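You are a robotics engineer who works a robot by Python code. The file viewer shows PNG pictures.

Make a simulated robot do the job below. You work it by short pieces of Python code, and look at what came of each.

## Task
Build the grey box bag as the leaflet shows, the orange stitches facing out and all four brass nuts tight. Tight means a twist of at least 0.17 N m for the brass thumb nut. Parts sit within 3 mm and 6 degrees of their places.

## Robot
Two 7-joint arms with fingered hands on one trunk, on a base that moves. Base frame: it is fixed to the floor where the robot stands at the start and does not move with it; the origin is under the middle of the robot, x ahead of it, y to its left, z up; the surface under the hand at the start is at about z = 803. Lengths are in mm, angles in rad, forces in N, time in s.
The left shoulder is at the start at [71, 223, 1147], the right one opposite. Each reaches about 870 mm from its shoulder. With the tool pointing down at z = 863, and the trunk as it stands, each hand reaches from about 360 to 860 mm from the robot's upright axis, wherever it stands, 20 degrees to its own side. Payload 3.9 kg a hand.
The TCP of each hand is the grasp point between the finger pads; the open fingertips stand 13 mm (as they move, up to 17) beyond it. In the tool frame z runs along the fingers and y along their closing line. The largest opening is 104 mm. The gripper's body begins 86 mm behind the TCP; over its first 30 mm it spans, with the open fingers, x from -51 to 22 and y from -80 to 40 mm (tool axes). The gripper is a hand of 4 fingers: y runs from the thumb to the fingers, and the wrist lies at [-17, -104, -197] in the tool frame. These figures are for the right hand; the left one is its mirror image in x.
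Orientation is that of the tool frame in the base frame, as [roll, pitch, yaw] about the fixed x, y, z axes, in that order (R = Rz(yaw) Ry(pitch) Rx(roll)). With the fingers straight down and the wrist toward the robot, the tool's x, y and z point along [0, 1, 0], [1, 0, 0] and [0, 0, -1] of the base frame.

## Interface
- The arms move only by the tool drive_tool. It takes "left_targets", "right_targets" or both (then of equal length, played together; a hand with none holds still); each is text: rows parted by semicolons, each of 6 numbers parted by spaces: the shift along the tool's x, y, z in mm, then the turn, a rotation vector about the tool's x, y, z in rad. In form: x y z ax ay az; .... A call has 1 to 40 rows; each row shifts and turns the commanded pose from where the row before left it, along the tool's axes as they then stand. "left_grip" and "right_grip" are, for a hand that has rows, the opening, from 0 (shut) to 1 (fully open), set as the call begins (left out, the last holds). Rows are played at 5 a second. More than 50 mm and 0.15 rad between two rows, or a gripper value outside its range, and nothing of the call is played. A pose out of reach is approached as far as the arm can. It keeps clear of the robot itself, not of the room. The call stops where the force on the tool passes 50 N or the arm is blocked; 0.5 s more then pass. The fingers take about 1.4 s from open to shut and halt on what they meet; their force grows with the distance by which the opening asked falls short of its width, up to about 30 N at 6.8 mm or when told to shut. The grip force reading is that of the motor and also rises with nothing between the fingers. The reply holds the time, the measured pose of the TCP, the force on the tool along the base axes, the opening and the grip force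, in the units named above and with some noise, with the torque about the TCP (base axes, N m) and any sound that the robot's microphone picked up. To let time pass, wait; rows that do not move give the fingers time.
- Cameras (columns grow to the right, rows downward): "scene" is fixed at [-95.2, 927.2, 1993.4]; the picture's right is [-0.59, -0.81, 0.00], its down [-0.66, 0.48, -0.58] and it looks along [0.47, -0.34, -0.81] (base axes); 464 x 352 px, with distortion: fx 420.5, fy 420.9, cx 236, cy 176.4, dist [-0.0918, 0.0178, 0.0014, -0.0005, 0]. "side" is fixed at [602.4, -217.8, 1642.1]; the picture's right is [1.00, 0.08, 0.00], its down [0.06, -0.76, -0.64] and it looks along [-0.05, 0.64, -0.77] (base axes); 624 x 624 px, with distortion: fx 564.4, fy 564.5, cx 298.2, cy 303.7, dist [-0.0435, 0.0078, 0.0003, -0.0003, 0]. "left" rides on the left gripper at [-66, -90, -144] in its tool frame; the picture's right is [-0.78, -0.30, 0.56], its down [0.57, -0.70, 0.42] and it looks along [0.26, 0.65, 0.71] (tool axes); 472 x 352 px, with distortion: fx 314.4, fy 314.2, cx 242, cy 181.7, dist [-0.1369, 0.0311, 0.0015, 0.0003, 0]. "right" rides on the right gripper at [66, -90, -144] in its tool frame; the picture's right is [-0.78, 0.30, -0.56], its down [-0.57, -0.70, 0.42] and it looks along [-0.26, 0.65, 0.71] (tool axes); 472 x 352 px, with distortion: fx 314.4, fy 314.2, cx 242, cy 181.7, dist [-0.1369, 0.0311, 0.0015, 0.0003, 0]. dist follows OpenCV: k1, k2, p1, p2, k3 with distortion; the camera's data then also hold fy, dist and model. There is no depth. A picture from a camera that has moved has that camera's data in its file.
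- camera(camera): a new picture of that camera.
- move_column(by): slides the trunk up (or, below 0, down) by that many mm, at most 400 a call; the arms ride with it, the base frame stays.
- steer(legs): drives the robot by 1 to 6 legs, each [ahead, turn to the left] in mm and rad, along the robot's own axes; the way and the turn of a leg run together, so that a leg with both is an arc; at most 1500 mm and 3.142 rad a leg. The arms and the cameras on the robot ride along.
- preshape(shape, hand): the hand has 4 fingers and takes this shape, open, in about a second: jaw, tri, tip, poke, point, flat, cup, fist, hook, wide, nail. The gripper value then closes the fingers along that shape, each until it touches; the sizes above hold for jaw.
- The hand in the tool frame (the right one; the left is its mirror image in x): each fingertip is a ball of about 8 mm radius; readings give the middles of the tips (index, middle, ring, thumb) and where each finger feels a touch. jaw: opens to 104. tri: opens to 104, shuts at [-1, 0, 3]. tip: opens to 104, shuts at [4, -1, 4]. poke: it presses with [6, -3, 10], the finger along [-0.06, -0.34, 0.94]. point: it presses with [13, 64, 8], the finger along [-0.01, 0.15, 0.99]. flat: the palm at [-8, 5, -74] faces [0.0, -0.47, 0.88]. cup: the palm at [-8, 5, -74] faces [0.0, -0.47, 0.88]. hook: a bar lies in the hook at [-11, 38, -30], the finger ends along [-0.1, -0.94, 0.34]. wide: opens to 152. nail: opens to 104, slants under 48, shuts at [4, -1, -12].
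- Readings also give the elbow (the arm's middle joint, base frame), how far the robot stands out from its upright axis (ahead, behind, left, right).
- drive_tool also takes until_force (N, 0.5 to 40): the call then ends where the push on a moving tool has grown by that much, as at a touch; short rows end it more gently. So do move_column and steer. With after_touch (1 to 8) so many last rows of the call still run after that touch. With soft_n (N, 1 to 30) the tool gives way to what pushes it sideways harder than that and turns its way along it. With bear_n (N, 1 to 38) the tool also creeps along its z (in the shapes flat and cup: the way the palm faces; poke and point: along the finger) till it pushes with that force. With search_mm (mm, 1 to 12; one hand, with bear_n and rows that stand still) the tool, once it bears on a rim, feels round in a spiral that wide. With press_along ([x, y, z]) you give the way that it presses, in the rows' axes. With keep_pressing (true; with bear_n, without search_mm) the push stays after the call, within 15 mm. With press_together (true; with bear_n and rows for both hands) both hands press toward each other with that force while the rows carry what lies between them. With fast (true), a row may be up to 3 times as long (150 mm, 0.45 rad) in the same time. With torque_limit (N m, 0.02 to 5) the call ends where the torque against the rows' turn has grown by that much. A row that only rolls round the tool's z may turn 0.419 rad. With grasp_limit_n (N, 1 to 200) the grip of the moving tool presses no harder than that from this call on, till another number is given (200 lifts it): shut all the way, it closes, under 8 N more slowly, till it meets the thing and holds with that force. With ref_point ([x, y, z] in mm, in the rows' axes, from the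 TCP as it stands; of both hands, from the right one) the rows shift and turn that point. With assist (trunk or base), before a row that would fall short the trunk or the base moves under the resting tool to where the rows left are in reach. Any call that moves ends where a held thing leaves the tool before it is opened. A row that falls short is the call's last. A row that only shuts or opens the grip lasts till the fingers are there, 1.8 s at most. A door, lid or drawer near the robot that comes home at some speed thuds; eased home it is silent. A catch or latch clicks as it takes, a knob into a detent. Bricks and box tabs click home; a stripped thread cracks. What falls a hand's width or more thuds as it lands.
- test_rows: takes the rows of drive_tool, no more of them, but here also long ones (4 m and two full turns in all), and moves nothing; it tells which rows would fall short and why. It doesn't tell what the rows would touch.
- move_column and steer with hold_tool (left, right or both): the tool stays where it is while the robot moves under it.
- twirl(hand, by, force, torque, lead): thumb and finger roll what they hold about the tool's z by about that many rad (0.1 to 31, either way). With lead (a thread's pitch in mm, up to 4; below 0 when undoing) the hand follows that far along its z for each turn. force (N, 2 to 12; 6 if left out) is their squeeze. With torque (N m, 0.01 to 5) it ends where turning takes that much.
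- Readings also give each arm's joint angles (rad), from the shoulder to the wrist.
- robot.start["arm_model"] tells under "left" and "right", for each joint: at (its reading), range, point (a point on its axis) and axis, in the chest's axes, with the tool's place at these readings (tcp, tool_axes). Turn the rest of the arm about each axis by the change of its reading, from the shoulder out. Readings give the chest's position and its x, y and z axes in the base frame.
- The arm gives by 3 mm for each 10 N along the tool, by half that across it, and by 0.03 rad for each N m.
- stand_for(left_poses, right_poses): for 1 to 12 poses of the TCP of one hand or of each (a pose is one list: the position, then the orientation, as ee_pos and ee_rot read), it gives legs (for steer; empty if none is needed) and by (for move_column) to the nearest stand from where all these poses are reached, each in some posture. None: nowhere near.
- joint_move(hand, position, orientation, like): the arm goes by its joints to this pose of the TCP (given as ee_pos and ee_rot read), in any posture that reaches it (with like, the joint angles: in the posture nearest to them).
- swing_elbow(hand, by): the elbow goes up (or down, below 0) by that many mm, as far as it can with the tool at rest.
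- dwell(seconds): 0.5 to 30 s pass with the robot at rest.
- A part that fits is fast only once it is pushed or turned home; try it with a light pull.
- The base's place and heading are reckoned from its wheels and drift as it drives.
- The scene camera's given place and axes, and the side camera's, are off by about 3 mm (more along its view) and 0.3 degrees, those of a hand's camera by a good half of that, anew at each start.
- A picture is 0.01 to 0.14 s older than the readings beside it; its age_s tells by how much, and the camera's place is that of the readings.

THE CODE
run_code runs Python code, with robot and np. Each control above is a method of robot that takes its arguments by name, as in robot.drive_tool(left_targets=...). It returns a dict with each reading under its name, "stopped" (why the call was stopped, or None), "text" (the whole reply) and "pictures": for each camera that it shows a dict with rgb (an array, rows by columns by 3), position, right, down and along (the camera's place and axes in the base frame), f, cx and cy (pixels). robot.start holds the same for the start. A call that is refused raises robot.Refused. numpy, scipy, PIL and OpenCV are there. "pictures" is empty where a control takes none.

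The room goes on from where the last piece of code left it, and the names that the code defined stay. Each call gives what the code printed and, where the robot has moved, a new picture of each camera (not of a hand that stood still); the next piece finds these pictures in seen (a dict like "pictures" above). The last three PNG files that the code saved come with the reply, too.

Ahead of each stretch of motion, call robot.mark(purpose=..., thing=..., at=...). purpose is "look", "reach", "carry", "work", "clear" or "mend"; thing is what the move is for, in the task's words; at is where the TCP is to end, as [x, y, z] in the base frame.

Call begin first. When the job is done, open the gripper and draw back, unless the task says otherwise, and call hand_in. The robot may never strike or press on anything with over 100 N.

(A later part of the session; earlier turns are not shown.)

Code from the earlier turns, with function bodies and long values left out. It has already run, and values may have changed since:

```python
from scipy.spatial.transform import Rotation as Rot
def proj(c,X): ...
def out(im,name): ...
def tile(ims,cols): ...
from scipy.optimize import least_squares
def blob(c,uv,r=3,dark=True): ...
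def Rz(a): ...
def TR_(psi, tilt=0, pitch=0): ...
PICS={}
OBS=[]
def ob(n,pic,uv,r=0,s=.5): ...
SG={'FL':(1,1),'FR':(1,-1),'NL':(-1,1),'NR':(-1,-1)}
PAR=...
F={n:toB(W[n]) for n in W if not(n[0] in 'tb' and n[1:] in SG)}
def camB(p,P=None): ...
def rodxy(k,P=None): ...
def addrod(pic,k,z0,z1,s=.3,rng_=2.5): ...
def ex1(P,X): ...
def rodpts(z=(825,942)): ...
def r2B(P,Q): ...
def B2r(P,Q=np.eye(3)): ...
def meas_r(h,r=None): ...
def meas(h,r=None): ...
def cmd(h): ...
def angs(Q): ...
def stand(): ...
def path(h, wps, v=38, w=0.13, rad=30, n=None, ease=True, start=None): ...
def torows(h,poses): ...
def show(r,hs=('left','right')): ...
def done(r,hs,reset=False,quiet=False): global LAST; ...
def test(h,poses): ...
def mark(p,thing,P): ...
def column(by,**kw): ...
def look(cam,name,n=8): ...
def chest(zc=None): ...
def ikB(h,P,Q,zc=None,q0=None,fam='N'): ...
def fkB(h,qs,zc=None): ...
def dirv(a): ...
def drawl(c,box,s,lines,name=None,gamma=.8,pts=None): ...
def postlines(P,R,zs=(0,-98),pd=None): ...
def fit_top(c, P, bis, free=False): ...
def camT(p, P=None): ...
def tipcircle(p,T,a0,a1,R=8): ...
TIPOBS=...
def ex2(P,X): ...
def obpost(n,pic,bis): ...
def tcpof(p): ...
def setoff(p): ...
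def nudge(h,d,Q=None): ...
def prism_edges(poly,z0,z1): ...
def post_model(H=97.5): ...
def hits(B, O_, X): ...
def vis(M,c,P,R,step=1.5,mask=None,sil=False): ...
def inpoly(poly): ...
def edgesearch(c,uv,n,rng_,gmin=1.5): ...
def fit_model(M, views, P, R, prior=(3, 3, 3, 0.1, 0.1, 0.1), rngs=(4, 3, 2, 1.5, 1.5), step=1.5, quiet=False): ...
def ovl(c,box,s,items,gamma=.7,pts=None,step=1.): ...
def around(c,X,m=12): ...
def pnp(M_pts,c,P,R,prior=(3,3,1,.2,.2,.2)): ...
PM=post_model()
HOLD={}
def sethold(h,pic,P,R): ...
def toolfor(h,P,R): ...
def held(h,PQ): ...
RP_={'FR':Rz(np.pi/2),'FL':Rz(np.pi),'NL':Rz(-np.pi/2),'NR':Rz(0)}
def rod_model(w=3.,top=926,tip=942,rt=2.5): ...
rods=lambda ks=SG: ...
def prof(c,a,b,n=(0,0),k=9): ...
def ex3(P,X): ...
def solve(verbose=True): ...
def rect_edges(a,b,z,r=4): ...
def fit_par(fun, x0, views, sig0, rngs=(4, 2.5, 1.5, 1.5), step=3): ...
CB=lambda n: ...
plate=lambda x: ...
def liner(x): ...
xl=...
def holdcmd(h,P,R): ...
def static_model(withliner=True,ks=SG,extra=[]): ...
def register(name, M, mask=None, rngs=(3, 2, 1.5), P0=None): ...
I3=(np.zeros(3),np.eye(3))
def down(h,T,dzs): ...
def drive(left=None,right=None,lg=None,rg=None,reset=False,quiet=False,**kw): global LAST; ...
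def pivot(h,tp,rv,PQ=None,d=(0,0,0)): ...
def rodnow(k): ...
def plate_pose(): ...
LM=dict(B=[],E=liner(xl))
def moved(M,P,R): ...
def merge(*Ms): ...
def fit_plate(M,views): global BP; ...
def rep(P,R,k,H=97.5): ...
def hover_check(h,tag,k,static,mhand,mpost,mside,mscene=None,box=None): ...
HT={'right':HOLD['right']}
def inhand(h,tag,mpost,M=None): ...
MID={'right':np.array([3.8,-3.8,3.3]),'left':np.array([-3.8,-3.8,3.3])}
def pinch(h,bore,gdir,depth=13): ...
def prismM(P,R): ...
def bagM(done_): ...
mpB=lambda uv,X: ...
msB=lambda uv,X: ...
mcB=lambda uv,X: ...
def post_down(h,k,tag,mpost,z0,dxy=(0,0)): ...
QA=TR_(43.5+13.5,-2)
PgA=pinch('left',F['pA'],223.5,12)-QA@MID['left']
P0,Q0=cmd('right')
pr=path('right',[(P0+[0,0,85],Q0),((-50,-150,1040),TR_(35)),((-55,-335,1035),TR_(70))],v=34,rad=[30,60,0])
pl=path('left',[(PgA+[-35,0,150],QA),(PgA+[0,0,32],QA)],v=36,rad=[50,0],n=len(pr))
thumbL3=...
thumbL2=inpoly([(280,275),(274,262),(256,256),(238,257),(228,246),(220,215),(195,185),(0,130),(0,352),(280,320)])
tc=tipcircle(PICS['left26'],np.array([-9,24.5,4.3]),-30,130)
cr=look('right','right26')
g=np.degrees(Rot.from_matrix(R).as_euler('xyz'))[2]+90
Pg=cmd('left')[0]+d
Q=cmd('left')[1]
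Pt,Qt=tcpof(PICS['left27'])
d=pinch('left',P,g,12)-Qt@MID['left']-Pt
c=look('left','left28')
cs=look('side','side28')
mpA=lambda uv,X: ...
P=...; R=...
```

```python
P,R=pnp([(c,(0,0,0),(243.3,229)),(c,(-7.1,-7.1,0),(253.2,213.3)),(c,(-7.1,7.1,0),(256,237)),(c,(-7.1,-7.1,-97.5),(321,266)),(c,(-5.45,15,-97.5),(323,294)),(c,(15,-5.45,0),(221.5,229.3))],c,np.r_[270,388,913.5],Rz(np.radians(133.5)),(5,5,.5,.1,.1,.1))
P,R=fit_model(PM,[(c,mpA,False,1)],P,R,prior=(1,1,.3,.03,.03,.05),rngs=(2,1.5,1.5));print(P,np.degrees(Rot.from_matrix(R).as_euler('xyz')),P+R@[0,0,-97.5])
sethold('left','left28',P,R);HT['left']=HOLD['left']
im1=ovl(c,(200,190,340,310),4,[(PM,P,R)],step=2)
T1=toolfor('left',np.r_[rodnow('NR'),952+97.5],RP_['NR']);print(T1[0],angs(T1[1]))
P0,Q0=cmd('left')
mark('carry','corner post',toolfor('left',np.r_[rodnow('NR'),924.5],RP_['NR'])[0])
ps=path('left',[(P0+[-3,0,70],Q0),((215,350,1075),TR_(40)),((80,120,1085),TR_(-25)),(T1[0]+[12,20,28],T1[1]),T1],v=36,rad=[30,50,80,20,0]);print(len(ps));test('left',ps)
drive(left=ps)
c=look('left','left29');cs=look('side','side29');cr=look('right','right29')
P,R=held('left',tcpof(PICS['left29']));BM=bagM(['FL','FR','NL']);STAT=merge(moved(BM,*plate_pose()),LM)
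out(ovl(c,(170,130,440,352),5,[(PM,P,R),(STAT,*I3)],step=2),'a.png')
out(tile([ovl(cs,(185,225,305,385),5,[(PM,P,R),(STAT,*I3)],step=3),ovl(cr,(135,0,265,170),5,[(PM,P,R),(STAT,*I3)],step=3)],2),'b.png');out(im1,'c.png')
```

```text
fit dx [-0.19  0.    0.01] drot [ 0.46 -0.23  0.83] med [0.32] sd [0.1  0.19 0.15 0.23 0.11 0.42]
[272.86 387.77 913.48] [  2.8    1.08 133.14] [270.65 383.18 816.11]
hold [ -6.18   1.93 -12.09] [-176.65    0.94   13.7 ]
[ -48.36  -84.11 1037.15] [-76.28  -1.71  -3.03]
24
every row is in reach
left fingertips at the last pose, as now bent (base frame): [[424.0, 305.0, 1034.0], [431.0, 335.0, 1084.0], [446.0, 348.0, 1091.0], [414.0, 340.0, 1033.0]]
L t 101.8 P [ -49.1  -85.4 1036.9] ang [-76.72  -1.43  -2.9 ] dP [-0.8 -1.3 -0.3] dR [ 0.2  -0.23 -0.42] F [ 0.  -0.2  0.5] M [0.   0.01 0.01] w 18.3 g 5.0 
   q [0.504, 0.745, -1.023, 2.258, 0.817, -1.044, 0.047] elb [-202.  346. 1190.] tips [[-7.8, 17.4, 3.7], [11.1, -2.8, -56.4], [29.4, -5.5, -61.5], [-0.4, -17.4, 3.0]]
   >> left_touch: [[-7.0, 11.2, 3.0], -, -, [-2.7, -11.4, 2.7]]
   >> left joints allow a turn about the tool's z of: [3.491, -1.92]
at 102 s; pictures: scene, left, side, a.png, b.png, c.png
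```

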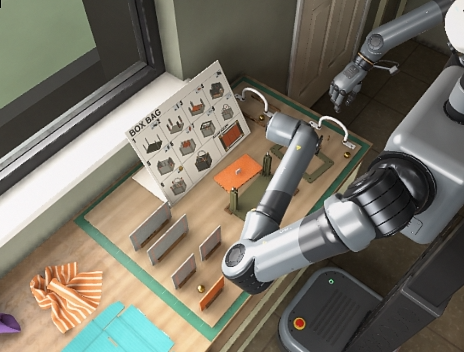

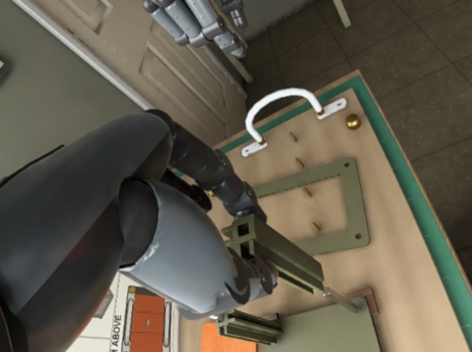

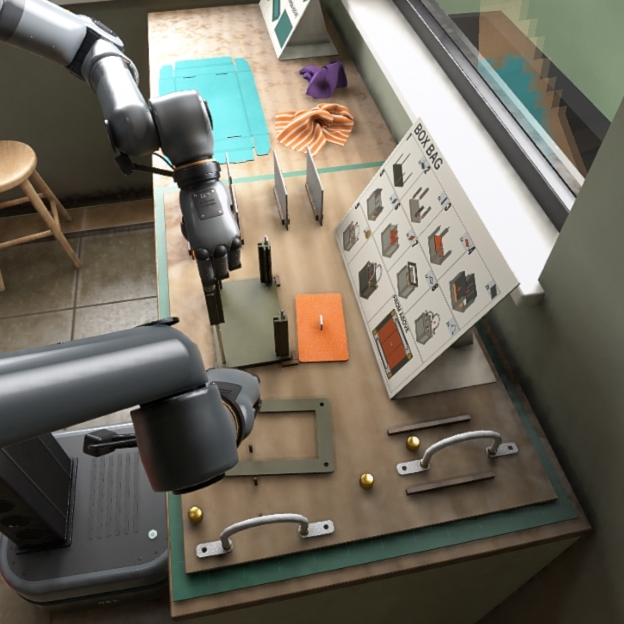

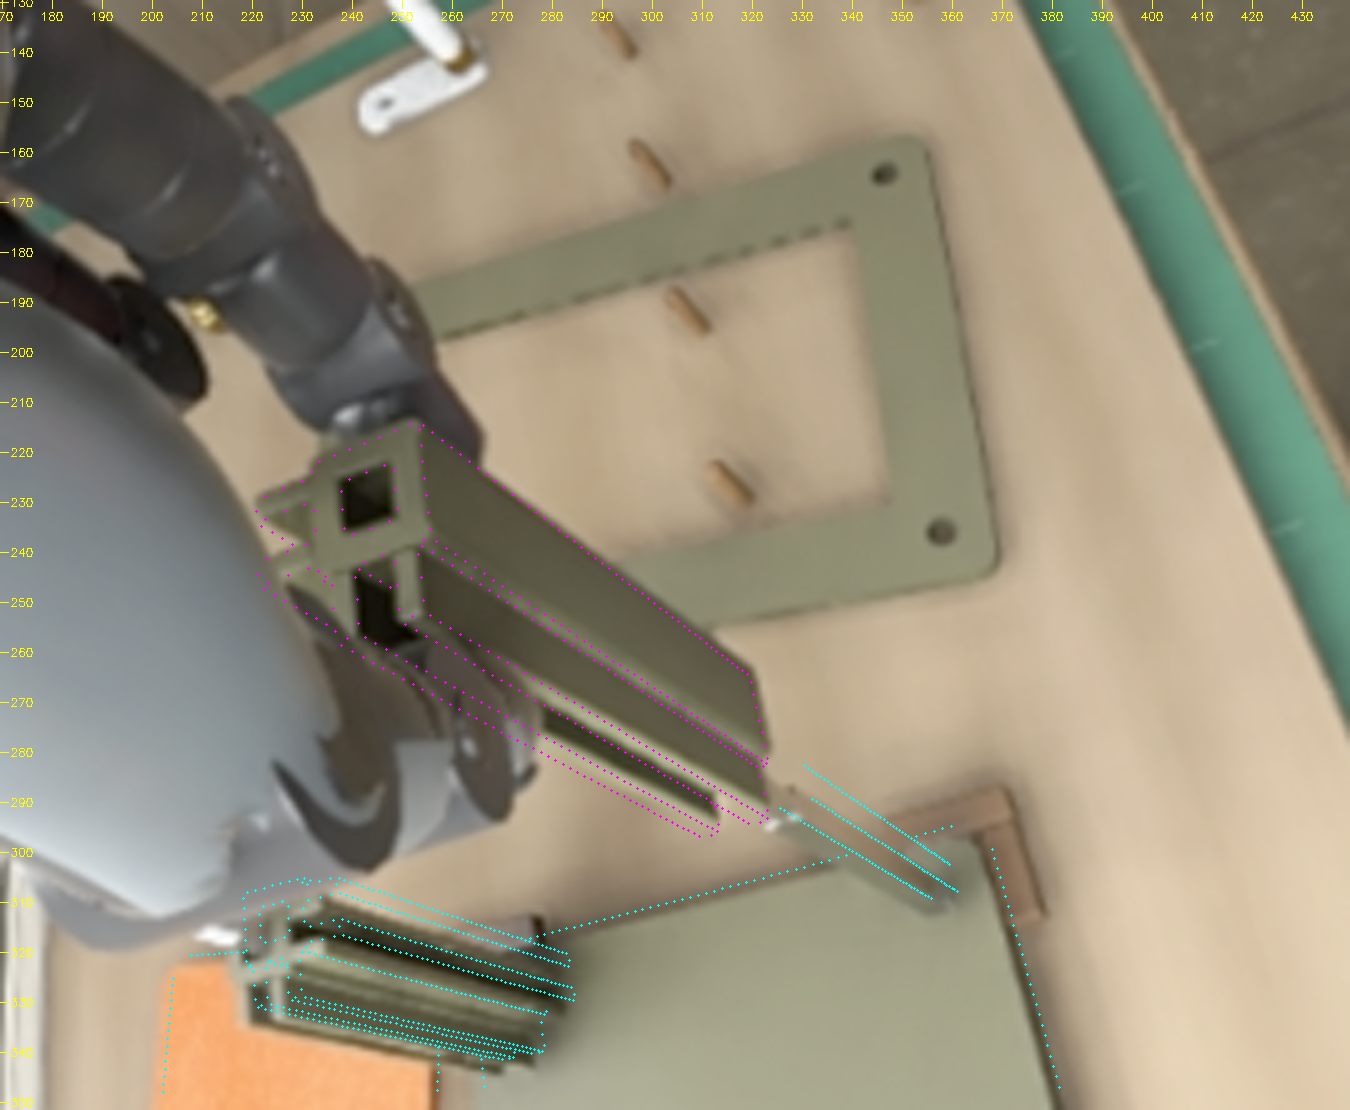

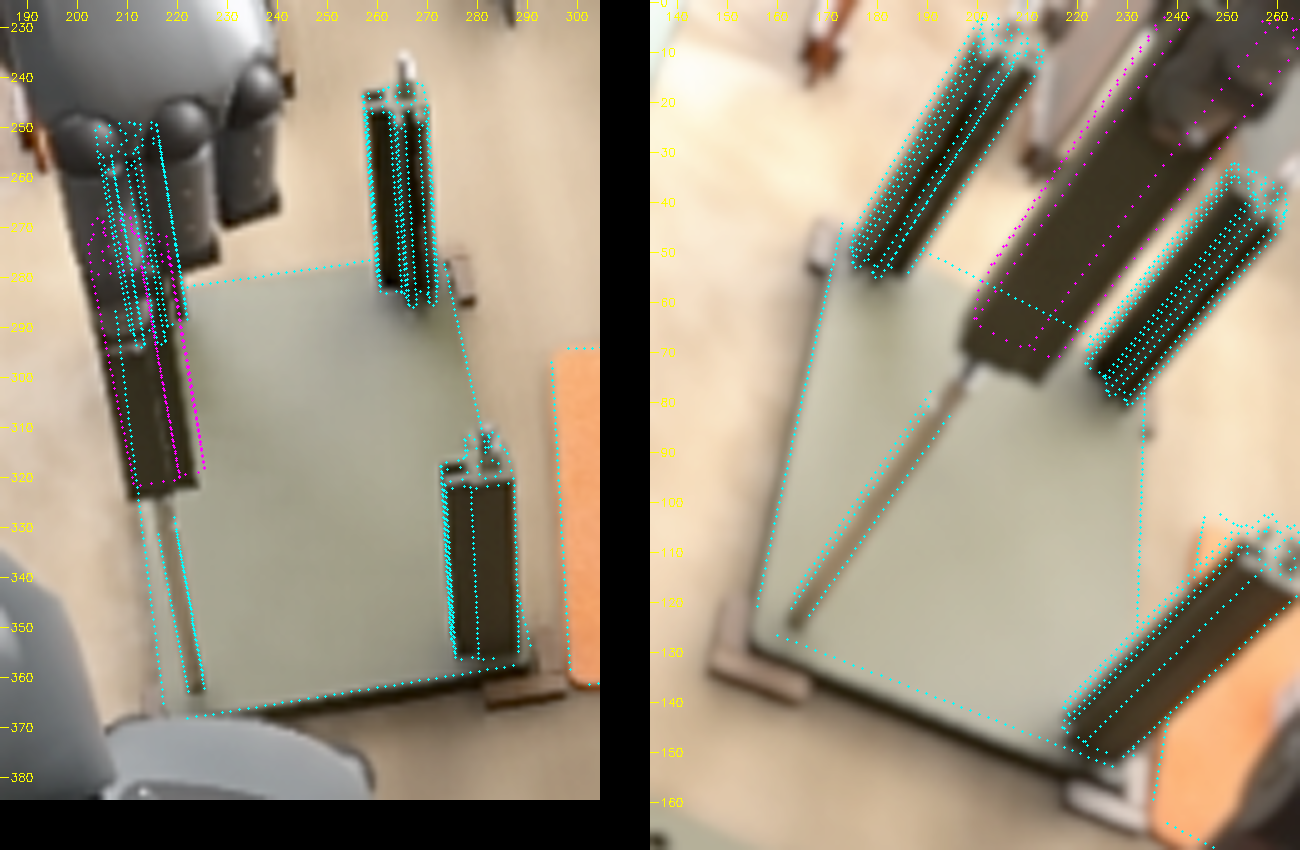

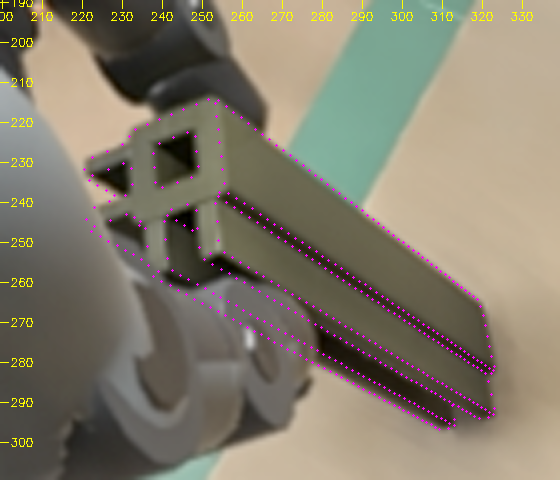

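```python
def register(name,M,mask=None,rngs=(4,3,2,1.5),pts=(),sg=(1.8,.003)):
    p=PICS[name];key='n:'+name;x=PAR.get(key,np.zeros(6)).copy()
    def cam(x):P=dict(PAR);P[key]=x;return camB(p,P)
    pr=lambda c:np.concatenate([(proj(c,X)-uv)*2 for X,uv in pts]) if len(pts) else np.zeros(0)
    pri=lambda x:np.r_[x[:3]/sg[0],x[3:]/sg[1]]
    if len(pts):x=least_squares(lambda x:np.r_[pr(cam(x)),pri(x)],x,x_scale=[1,1,1,.003,.003,.003]).x
    for rg in rngs:
        c=cam(x);X,T=vis(M,c,np.zeros(3),np.eye(3),2.5,mask);uv=proj(c,X);t=proj(c,X+.3*T)-uv;t/=np.linalg.norm(t,axis=1)[:,None];n=np.c_[-t[:,1],t[:,0]]
        off,w=edgesearch(c,uv,n,rg);q=uv+off[:,None]*n
        def res(x):
            c=cam(x);return np.r_[((proj(c,X)-q)*n).sum(1)*w*.6,pr(c),pri(x)]
        x=least_squares(res,x,loss='cauchy',f_scale=.7,x_scale=[1,1,1,.003,.003,.003]).x
    NOISE[key]=x;PAR[key]=x;c=camB(p);print('reg',name,x*[1,1,1,57,57,57],'n',(w>0).sum(),'med',np.median(np.abs(((proj(c,X)-q)*n).sum(1))[w>0]).round(2),pr(c)/2);return c
NOISE={}
handL=inpoly([(326,296),(324,262),(268,218),(250,178),(215,140),(160,100),(0,130),(0,352),(175,352),(175,320),(240,308),(275,295),(305,302)])
pl_=PICS['left29']
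c=register('left29',STAT,lambda uv,X:~handL(uv),pts=[(F['rim_nr'],blob(pl_,(346.3,164.2),3.5)),(F['rim_nl'],blob(pl_,(357.8,235.8),4)),(F['hN_f'],blob(pl_,(246.5,150.2),2.2)),(np.r_[rodnow('NR'),827],np.array([357.3,309]))])
pr_=PICS['right29'];cr=CB('right29')
cr=register('right29',STAT,lambda uv,X:(uv[:,1]<150)&~inpoly([(195,72),(235,0),(262,0),(262,15),(215,80)])(uv),pts=[(F[n],blob(pr_,proj(CB('right26'),F[n]),4)) for n in('rim_fl','rim_nl','rim_nr')])
cs=CB('side29')
P,R=held('left',tcpof(PICS['left29']));rep(P,R,'NR')
msA=lambda uv,X:(X[:,2]<-40);mrA=lambda uv,X:X[:,2]<-45
P,R=fit_model(PM,[(c,mpA,False,1),(cs,msA,True,2),(cr,mrA,True,1.5)],P,R,rngs=(3,2,1.5,1.5),prior=(1.5,1.5,1.5,.03,.03,.05));rep(P,R,'NR')
out(tile([ovl(c,(210,200,380,330),4,[(PM,P,R),(STAT,*I3)],step=2),ovl(cs,(198,285,235,345),9,[(PM,P,R),(STAT,*I3)],step=3),ovl(cr,(170,10,260,110),6,[(PM,P,R),(STAT,*I3)],step=3)],2),'a.png')
```

```text
reg left29 [-1.64 -3.59 -1.74  0.09 -0.04 -0.2 ] n 559 med 0.29 [-0.09 -0.44  0.2  -0.32 -0.6  -0.33 -0.86  0.24]
reg right29 [-0.52  4.31  1.45 -0.01  0.11  0.  ] n 1343 med 0.55 [ 0.23  0.   -0.24  0.3  -0.06  0.3 ]
top [ -56.72  -91.22 1049.24] bottom [-56.23 -90.83 951.74] off rod [-2.52 -4.11] rot err [ 0.23 -0.29 -0.46]
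fit dx [-0.05  0.22  0.78] drot [-1.52 -0.17 -0.63] med [0.2, 0.15, 0.43] sd [0.18 0.21 0.27 0.21 0.17 0.36]
top [ -56.78  -90.99 1050.02] bottom [-55.99 -93.2  952.55] off rod [-2.29 -6.48] rot err [-1.29 -0.47 -1.09]
at 102 s; pictures: a.png
```

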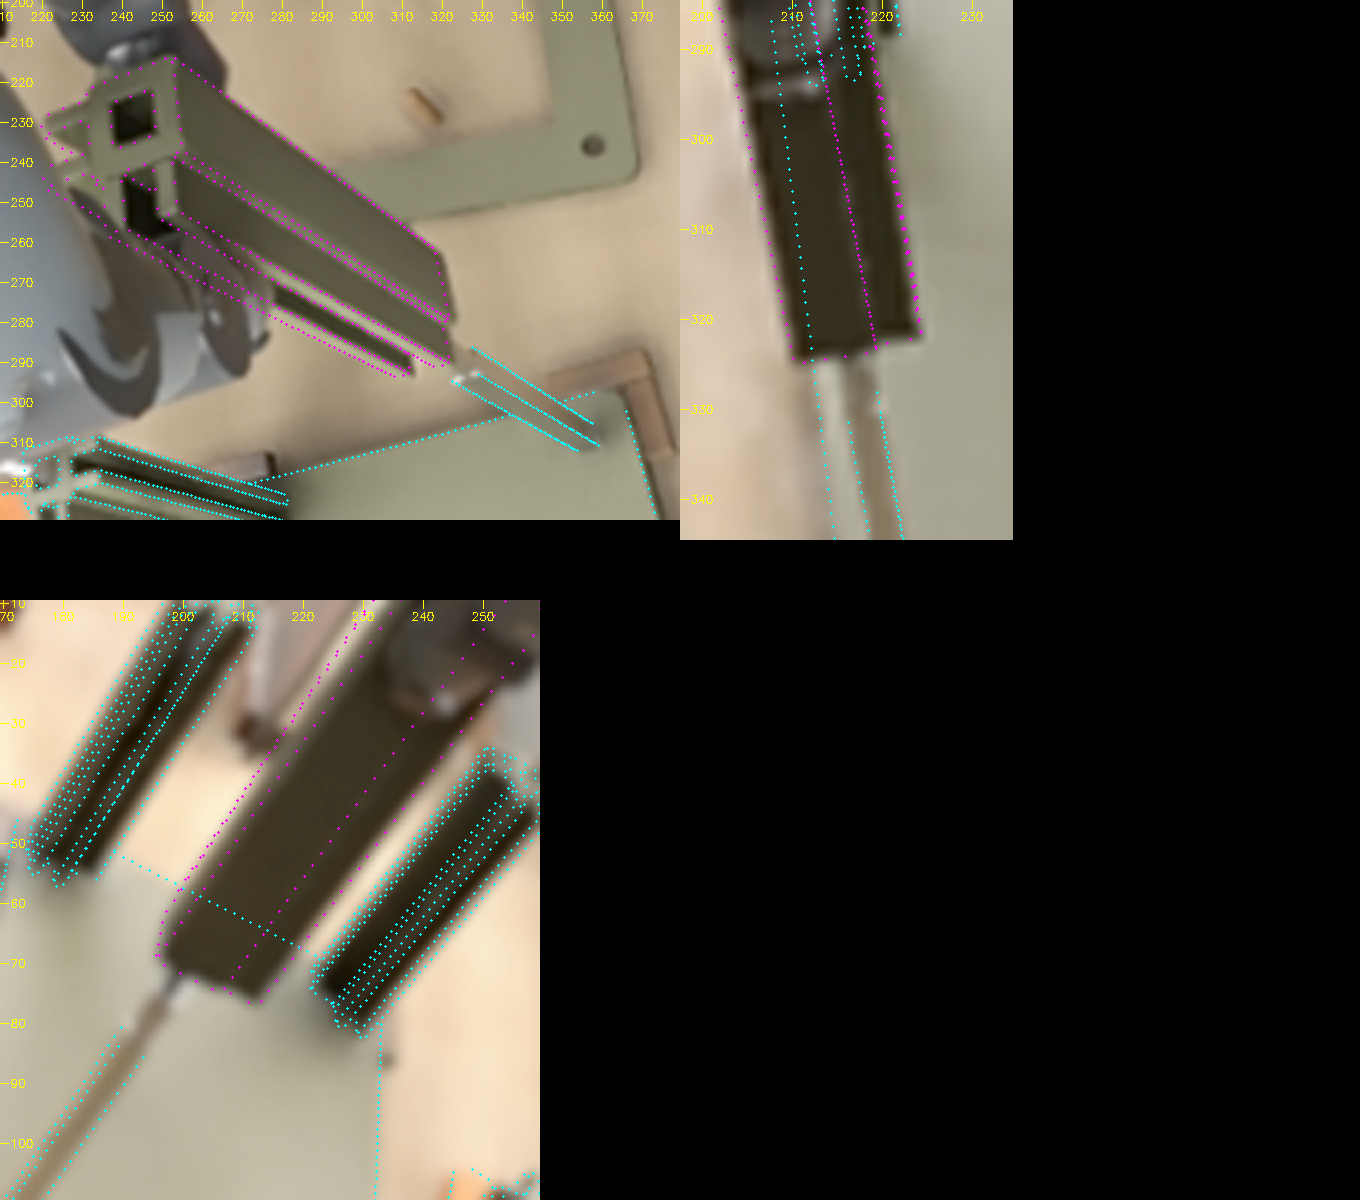

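```python
sethold('left','left29',P,R);HT['left']=HOLD['left'];holdcmd('left',P,R)
T=toolfor('left',np.r_[rodnow('NR'),948+97.5],RP_['NR'])
drive(left=path('left',[T],n=2,ease=False)+[T])
c=look('left','left30');cs=look('side','side30');cr=look('right','right30');PAR['n:right30']=PAR['n:right29'].copy()
for k in('position','right','down','along'):PICS['right30'][k]=PICS['right29'][k]
cr=CB('right30')
def holes(name,ns,r=4,c0=None): 
    c0=c0 or CB(name);return [(F[n],blob(PICS[name],proj(c0,F[n]),r)) for n in ns]
PAR['n:left30']=PAR['n:left29'].copy()
c=register('left30',STAT,lambda uv,X:~handL(uv),pts=holes('left30',['rim_nr','rim_nl']))
HOLD['left']=HT['left'];P,R=held('left',tcpof(PICS['left30']))
P,R=fit_model(PM,[(c,mpA,False,1),(cs,msA,True,2),(cr,mrA,True,1.5)],P,R,rngs=(3,2,1.5,1.5),prior=(1.5,1.5,1.5,.03,.03,.05));rep(P,R,'NR')
sethold('left','left30',P,R);HT['left']=HOLD['left'];holdcmd('left',P,R)
out(tile([ovl(c,(210,200,380,330),4,[(PM,P,R),(STAT,*I3)],step=2),ovl(cs,(198,285,235,345),9,[(PM,P,R),(STAT,*I3)],step=3)],2),'a.png')
```

```text
hold [ -6.19   1.74 -12.88] [-178.16    1.1    14.33]
L t 102.8 P [ -45.9  -80.7 1031.5] ang [-75.14  -1.89  -1.47] dP [-0.3 -1.3 -1.2] dR [0.18 0.09 0.05] F [ 0.1  0.4 -0.2] M [-0.02 -0.01 -0.01] w 18.3 g 5.5 
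   q [0.508, 0.744, -1.025, 2.243, 0.812, -1.059, 0.066] elb [-206.  347. 1189.] tips [[-7.8, 17.4, 3.7], [11.1, -2.8, -56.4], [29.4, -5.5, -61.5], [-0.4, -17.4, 3.0]]
   >> left_touch: [[-7.1, 11.1, 3.3], -, -, [-1.2, -11.0, 3.0]]
   >> left joints allow a turn about the tool's z of: [3.491, -1.92]
reg left30 [-0.63 -2.05 -0.5   0.02 -0.01 -0.19] n 499 med 0.27 [-0.19 -0.2   0.25 -0.07]
fit dx [ 0.01 -0.1  -0.17] drot [-0.08 -0.22 -0.37] med [0.2, 0.08, 0.32] sd [0.16 0.18 0.25 0.17 0.13 0.33]
top [ -52.47  -85.66 1044.47] bottom [-52.58 -85.96 946.97] off rod [1.12 0.77] rot err [-0.17  0.07  0.04]
hold [ -6.21   1.83 -12.71] [-178.23    1.31   14.71]
at 103 s; pictures: scene, left, side, a.png
```

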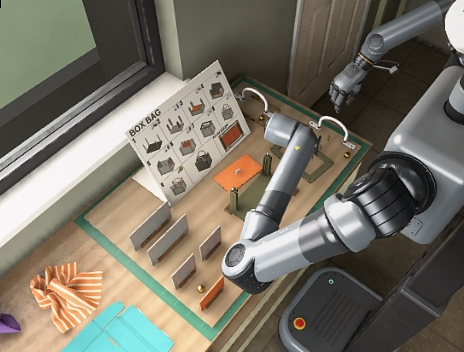

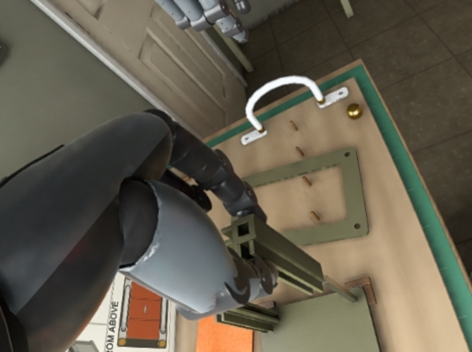

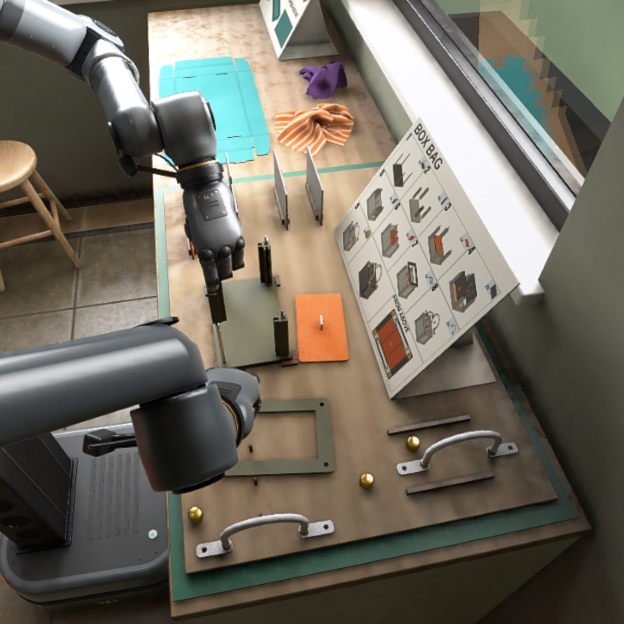

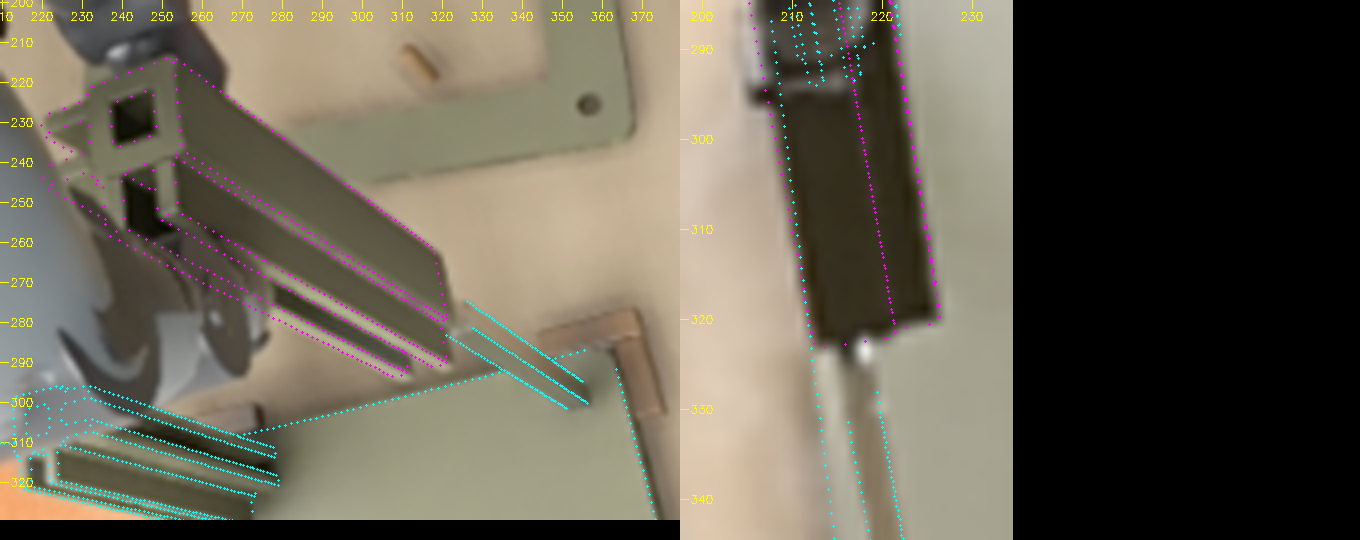

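```python
if post_down('left','NR','31',mpA,946.5,(0,0)):
    mark('clear','corner post',cmd('left')[0]+[0,0,60])
    drive(left=[cmd('left')],lg=.31)
```

```text
L t 105.3 P [-47.6 -79.7 999.9] ang [-75.14  -1.89  -1.47] dP [-0.8  0.7 -1.4] dR [0.01 0.16 0.08] F [-0.3 -1.3 -0.6] M [-0.   -0.01  0.  ] w 18.9 g 5.0 
   q [0.468, 0.73, -1.065, 2.187, 0.764, -0.998, 0.035] elb [-214.  345. 1181.] tips [[-8.3, 14.0, 3.6], [11.1, -2.8, -56.4], [29.4, -5.5, -61.5], [-2.0, -13.7, 1.8]]
   >> left_touch: [[-6.9, 9.0, 4.5], -, -, [-3.2, -12.7, 0.2]]
   >> left joints allow a turn about the tool's z of: [3.491, -2.094]
in hand: shift [ 0.99 -0.88 -2.32] turn [ 0.15 -1.08 -2.49]
L t 110.1 P [-46.4 -83.6 909.9] ang [-75.13  -1.89  -1.75] dP [ 0.3 -3.1  1.6] dR [-0.27  0.09  0.09] F [-0.  -0.8  5.5] M [ 0.02  0.03 -0.01] w 19.0 g 4.8 
   q [0.405, 0.649, -1.155, 1.953, 0.695, -0.819, -0.07] elb [-226.  325. 1159.] tips [[-8.3, 14.0, 3.6], [11.1, -2.8, -56.4], [29.4, -5.5, -61.5], [-1.2, -15.8, 1.9]]
   >> left_touch: [[-7.3, 10.6, 2.5], -, -, [-1.0, -12.9, 1.5]]
   >> left joints allow a turn about the tool's z of: [3.491, -1.745]
top [-53.7  -86.72 920.  ] bottom [-53.7  -86.72 822.5 ] off rod [ 0. -0.] rot err [ 0. -0.  0.]
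L t 112.5 P [-46.2 -83.8 910.2] ang [-75.14  -1.78  -1.52] dP [ 0.5 -3.4  1.9] dR [-0.02  0.03  0.09] F [-0.1  0.7  0.9] M [-0.03  0.03 -0.01] w 32.8 g 0.1 
   q [0.407, 0.648, -1.155, 1.955, 0.693, -0.824, -0.066] elb [-229.  329. 1157.] tips [[-9.8, 22.8, 3.9], [10.8, -4.0, -46.0], [30.6, -7.0, -54.3], [-0.8, -24.1, 2.8]]
   >> left_mean force: [-0.01, 0.25, 0.26]
   >> right_mean force: [0.39, 0.01, -0.01]
   >> left joints allow a turn about the tool's z of: [3.491, -1.745]
at 112 s; pictures: scene, left, side
```

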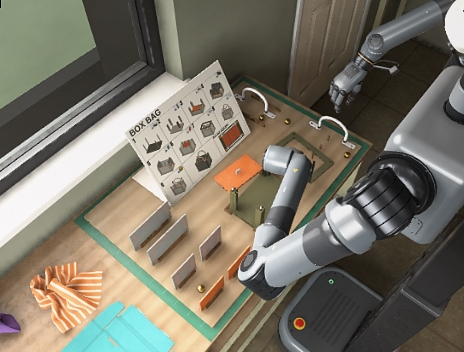

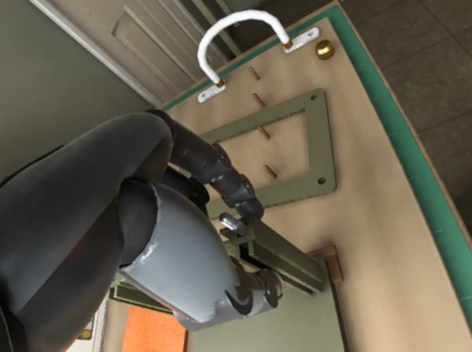

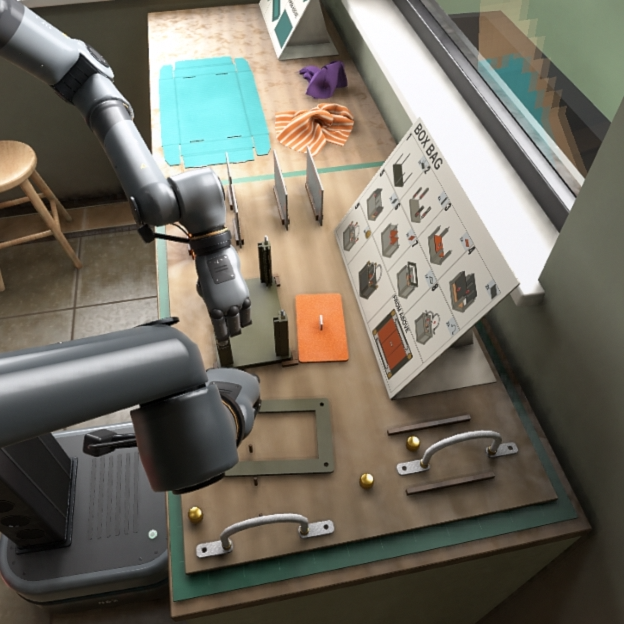

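```python
def box_model(lo,hi):
    lo,hi=np.array(lo,float),np.array(hi,float);sq=np.array([(lo[0],lo[1]),(hi[0],lo[1]),(hi[0],hi[1]),(lo[0],hi[1])]);return dict(B=np.array([(lo,hi)]),E=prism_edges(sq,lo[2],hi[2]))
LP0,LR0=np.r_[xl[3:5],xl[2]],Rz(np.radians(xl[5]))
def tabE(x):
    t,l,h=x[:3];E=rect_edges(t,l,h,.5)+[(np.array([-t,s*l,2]),np.array([-t,s*l,h-1])) for s in(1,-1)]
    return [(LR0@(a+np.r_[x[3:5],0])+LP0,LR0@(b+np.r_[x[3:5],0])+LP0) for a,b in E]
xt=fit_par(tabE,[2,10,15,0,0],[(CB(n),None) for n in('right7','right8','right9','left0','side1')],[1,2,4,.5,.5],rngs=(3,2,1.5,1.5),step=1);print(xt)
TM=dict(B=[],E=tabE(xt))
out(tile([ovl(CB(n),around(CB(n),[LP0],20),9,[(TM,*I3)]) for n in('right7','right9','left0')],3),'a.png')
c=CB('right22')
def wallE(x):
    t,l,zt,u,v,yaw,lean=x;R=Rz(np.radians(yaw))@Rot.from_euler('y',lean,degrees=True).as_matrix();H=zt-815.7;P=np.array([u,v,zt])
    E=rect_edges(t,l,0,.3)+[(np.array([-t,s*l,-1]),np.array([-t,s*l,-H+15])) for s in(1,-1)]
    return [(R@a+P,R@b+P) for a,b in E]
WALL={}
for n,x0 in(('SW1',[2,44.7,912.5,9.7,244.5,0,0]),('SW2',[2,44.5,912.5,9,359.5,0,0]),('LW2',[2,78.7,912.5,116.3,315,0,0]),('LW1',[2,78.7,912.5,190.5,315,0,0])):
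    V=[(CB('left2'),lambda uv,X:(uv[:,0]>250)&((X[:,0]<150)|(X[:,2]>905))),(CB('side1'),lambda uv,X:X[:,2]>905)]
    if n!='LW1':V+=[(CB(p),lambda uv,X:(uv[:,0]<215)&((uv[:,1]<255)|(uv[:,0]<150)|(X[:,2]>905))) for p in('right21',)]
    WALL[n]=fit_par(wallE,x0,V,[1,2,2,2,2,2,1],rngs=(3,2,1.5,1.5),step=2);print(n,WALL[n])
out(ovl(CB('right21'),(0,0,290,320),4,[(dict(B=[],E=wallE(WALL[n])),*I3) for n in WALL],step=2),'b.png')
```

```text
right7 [0.29, 0.27, -0.21, -0.4, 0.06, 0.11]
   right8 [0.08, 0.2, 0.27, 0.33, 0.47, 0.74]
   right9 [-0.41, -0.56, -1.09, -1.11, -0.94, -0.91]
   left0 [-0.11, 0.06, -0.36, -0.8, 0.04, 0.02]
   side1 [-0.05, -0.0, 0.08, -0.06, -0.39, -0.1]
[ 2.23 10.79 17.77  0.49  0.42]
   left2 [-0.25, -0.2, 1.29, None, -0.09, None]
   side1 [0.09, 0.29, 0.84, 0.71, -0.1, -1.15]
   right21 [0.05, 0.09, 0.01, None, 0.13, 0.02]
SW1 [  1.84  44.75 912.55  10.59 244.31  -0.13  -0.48]
   left2 [-0.14, -0.14, -1.06, 0.3, -0.13, 0.15]
   side1 [0.01, 0.01, -1.0, -0.69, -0.35, 1.07]
   right21 [0.09, 0.08, None, 0.55, 0.24, -0.15]
SW2 [  0.    44.56 911.17   9.39 359.91  -0.14  -0.02]
   left2 [-0.04, -0.05, 0.18, -1.05, 0.08, 0.01]
   side1 [0.05, 0.04, 1.05, 0.25, 0.67, -0.38]
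   right21 [0.07, 0.05, -0.79, None, -0.06, 1.08]
LW2 [  0.01  79.43 913.79 115.37 315.05   0.04   0.44]
   left2 [0.01, 0.0, 0.14, -0.3, -0.07, 0.06]
   side1 [0.01, 0.01, -0.16, 0.43, 0.98, -0.29]
LW1 [  0.01  78.89 914.   189.81 315.46   0.09   0.04]
at 112 s; pictures: a.png, b.png
```

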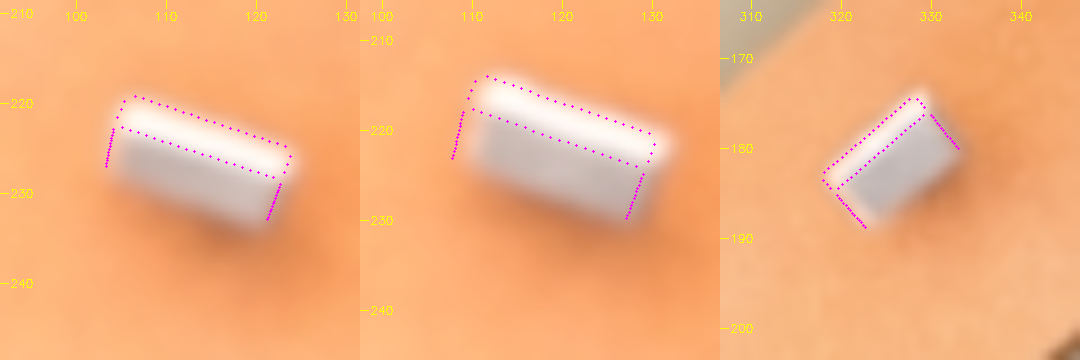

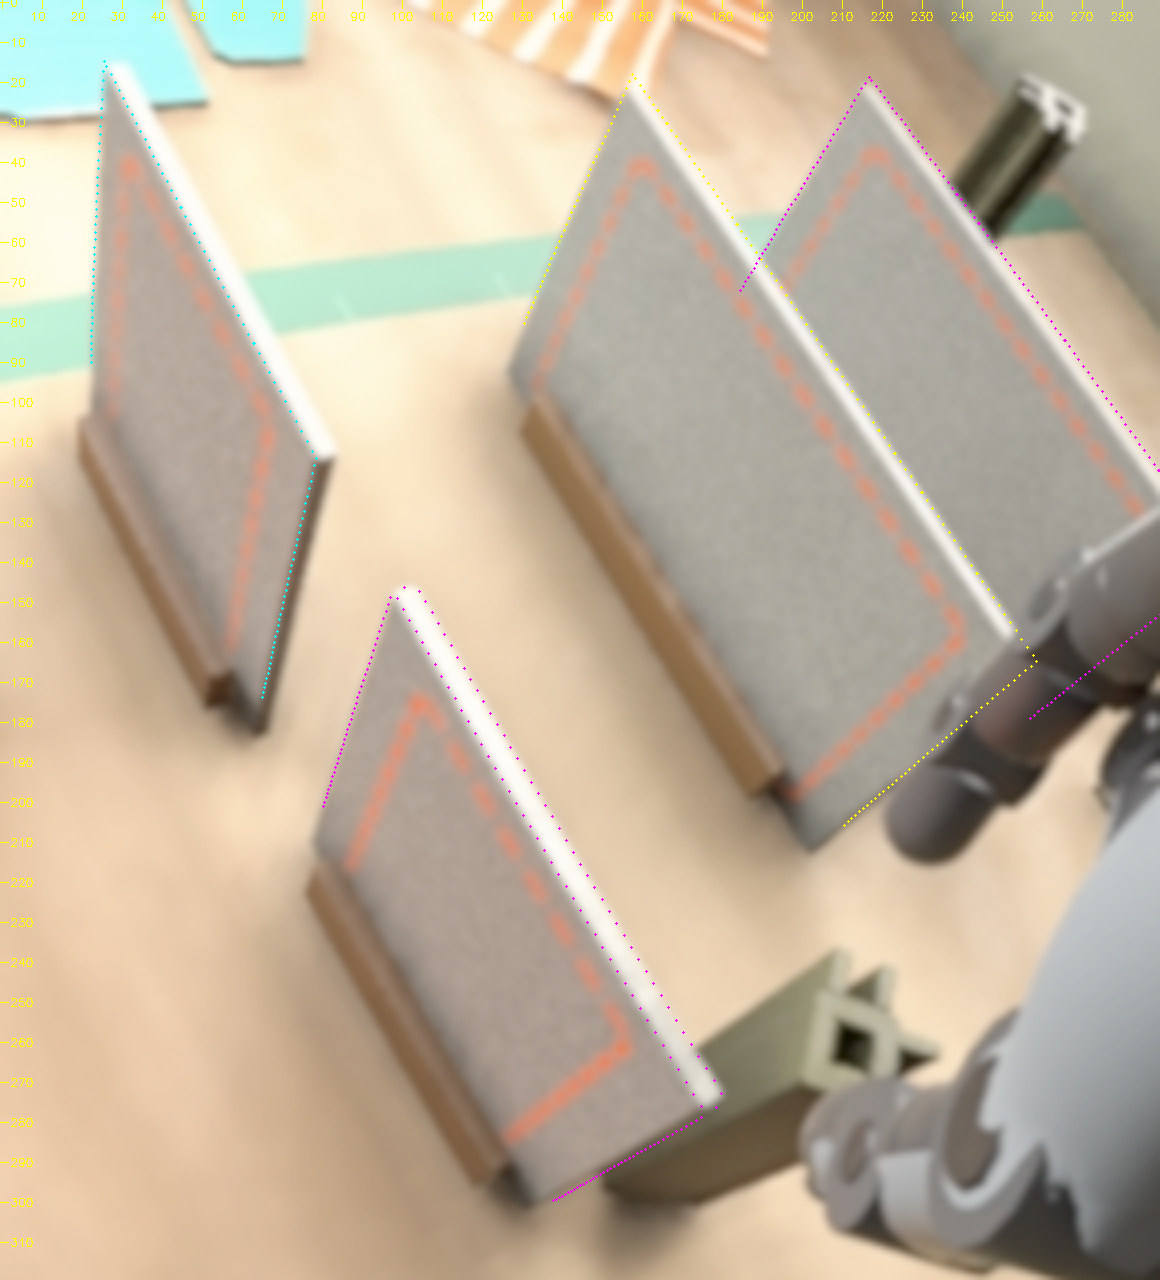

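```python
QL=TR_(xl[5]-26,0);MIDT=np.array([3.6,-2.3,3.3]);PgL=LP0+[0,0,10.5]-QL@MIDT;print(PgL)
mark('reach','orange floor',PgL)
P0,Q0=cmd('left')
pl=path('left',[(P0+[0,0,90],Q0),((30,130,1040),TR_(-40)),((100,315,1010),TR_(0))],v=36,rad=[30,70,0])
pr=path('right',[((90,-150,1030),TR_(5)),(PgL+[0,0,140],QL),(PgL+[0,0,32],QL)],v=34,rad=[70,45,0])
pr=[cmd('right')]*4+pr;print(len(pl),len(pr))
test('left',pl);test('right',pr+[(PgL,QL)])
drive(left=pl,right=pr,rg=.24)
c=look('right','right32');setoff(PICS['right32'])
def liner_model():
    E=rect_edges(xl[0],xl[1],0,5)+rect_edges(2.1,10.9,18,.5)+[(np.array([a*2.1,b*10.9,2]),np.array([a*2.1,b*10.9,17])) for a in(1,-1) for b in(1,-1)]
    return dict(B=np.array([((-2.1,-10.9,0),(2.1,10.9,18))]),E=E)
LNM=liner_model()
out(ovl(c,(0,100,400,352),3,[(LNM,LP0,LR0)],step=2),'a.png')
```

```text
[129.41 -38.03 833.56]
17 24
every row is in reach
left fingertips at the last pose, as now bent (base frame): [[485.0, 746.0, 1005.0], [453.0, 758.0, 1055.0], [445.0, 775.0, 1063.0], [437.0, 741.0, 1006.0]]
right hand would fall short: row 19, 21, 22, 23, 24, 25 (row 19: the arm would meet the other arm; short by 6.0 mm and 0.035 rad; another posture of the arm reaches the last pose; with assist the robot looks for a place from which the rows are in reach)
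right fingertips at the last pose, as now bent (base frame): [[606.0, 420.0, 827.0], [575.0, 409.0, 878.0], [565.0, 392.0, 886.0], [558.0, 426.0, 829.0]]
L t 117.7 P [ 102.   315.7 1010.6] ang [ 0.1  -0.06 -0.38] dP [2.  0.7 0.6] dR [-0.06 -0.38  0.1 ] F [ 0.2 -0.1 -0.1] M [0.02 0.05 0.  ] w 33.1 g 0.0 
   q [-0.019, 1.143, -0.377, 2.0, 0.583, -0.899, 0.749] elb [-330.  444. 1248.] tips [[-9.8, 22.8, 3.9], [10.8, -4.0, -46.0], [30.6, -7.0, -54.3], [-0.8, -24.1, 2.8]]
R t 117.7 P [130.7 -37.1 863. ] ang [-33.76  -0.06  -0.09] dP [ 1.3  0.9 -2.6] dR [-0.1  -0.04  0.22] F [ 0.2 -0.4 -0.1] M [-0.02  0.01  0.01] w 24.1 g 0.0 
   q [0.955, 0.237, -1.639, 1.196, 0.443, -1.333, 2.131] elb [-120. -265. 1214.] tips [[9.0, 20.1, 3.6], [-11.0, -2.5, -45.2], [-30.7, -6.9, -53.3], [-0.3, -20.7, 3.1]]
   >> left joints allow a turn about the tool's z of: [3.491, -1.571]
   >> right joints allow a turn about the tool's z of: [0.698, -2.443]
right tcp [129.75 -36.47 862.24] [-33.85  -0.09  -0.03] off [ 0.34  1.56 -3.32] ee [ 1.28  0.89 -2.56]
at 118 s; pictures: scene, right, left, side, a.png
```

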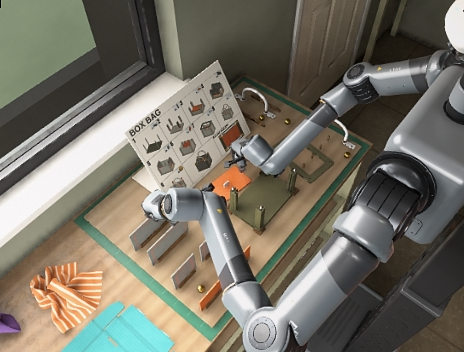

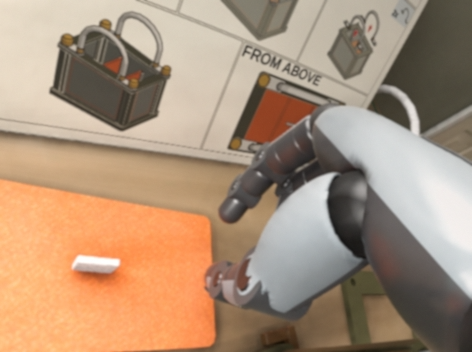

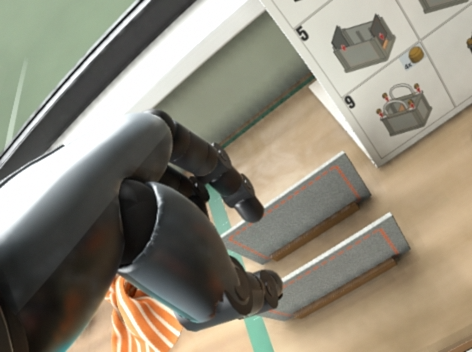

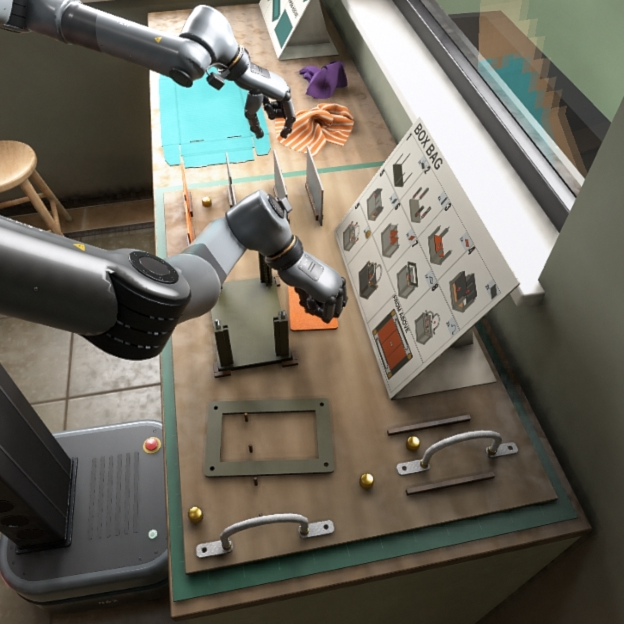

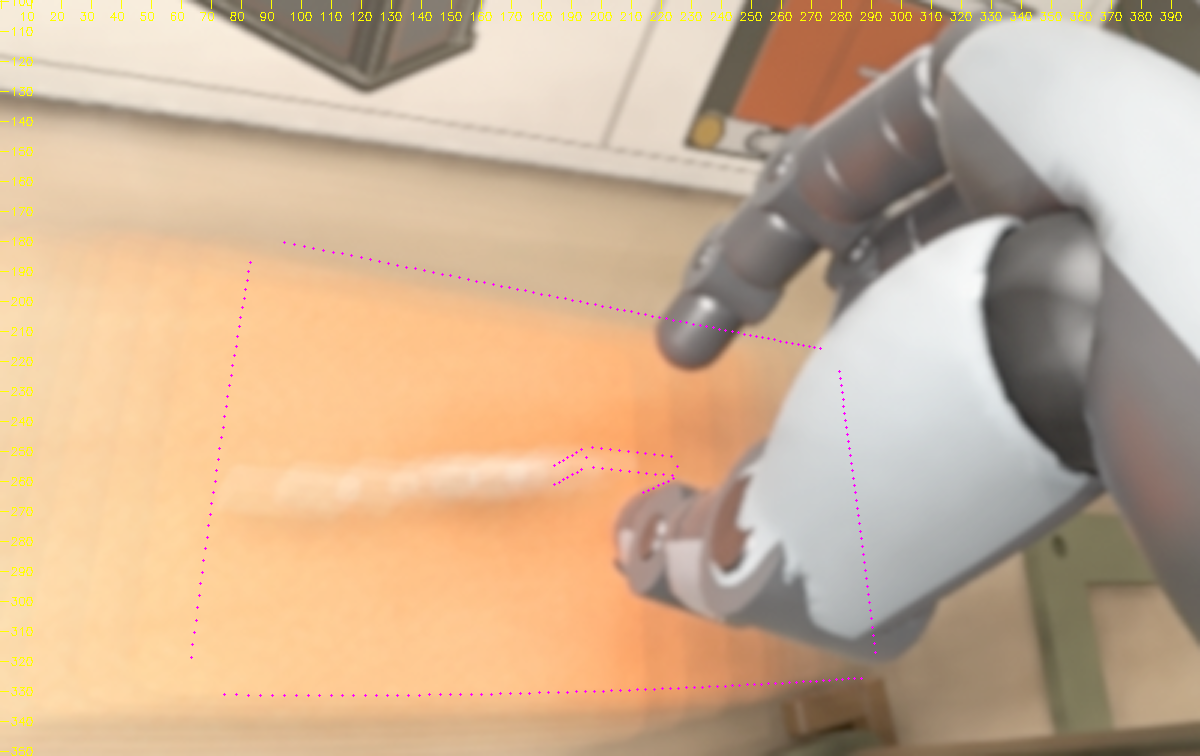

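```python
a=robot.camera(camera='right');print(a.get('time'),a['pictures']['right']['age_s'])
c=look('right','right33');cs=look('side','side33');cc=look('scene','scene33');cl=look('left','left33')
print(np.abs(PICS['right33']['rgbf']-a['pictures']['right']['rgb']).mean(),np.abs(PICS['right33']['rgbf']-seen['right']['rgb']).mean())
P,R=pnp([(c,(0,0,18),(98,260)),(c,(43.75,-77.7,0),(211.5,215)),(c,(-43.75,-77.7,0),(216,348))],c,LP0+[0,65,0],LR0,(30,30,.01,1e-4,1e-4,.2))
P,R=fit_model(LNM,[(c,lambda uv,X:uv[:,0]<222,False,1)],P,R,prior=(3,3,.1,1e-3,1e-3,.1),rngs=(4,3,2,1.5));print(P,np.degrees(Rot.from_matrix(R).as_rotvec()))
out(ovl(c,(0,100,400,352),3,[(LNM,P,R)],step=2),'a.png')
out(tile([ovl(cs,(190,220,400,400),3,[(LNM,P,R),(moved(bagM(SG),*plate_pose()),*I3)],step=3),ovl(cc,(170,120,330,250),4,[(LNM,P,R)],step=3)],2),'b.png')
```

```text
None 0.106
13.538894 8.772833
fit dx [-0.24  0.72 -0.  ] drot [0.   0.01 0.52] med [0.14] sd [0.07 0.12 0.05 0.03 0.03 0.11]
[128.37  33.91 819.75] [-0.    0.01 -7.63]
at 118 s; pictures: a.png, b.png
```

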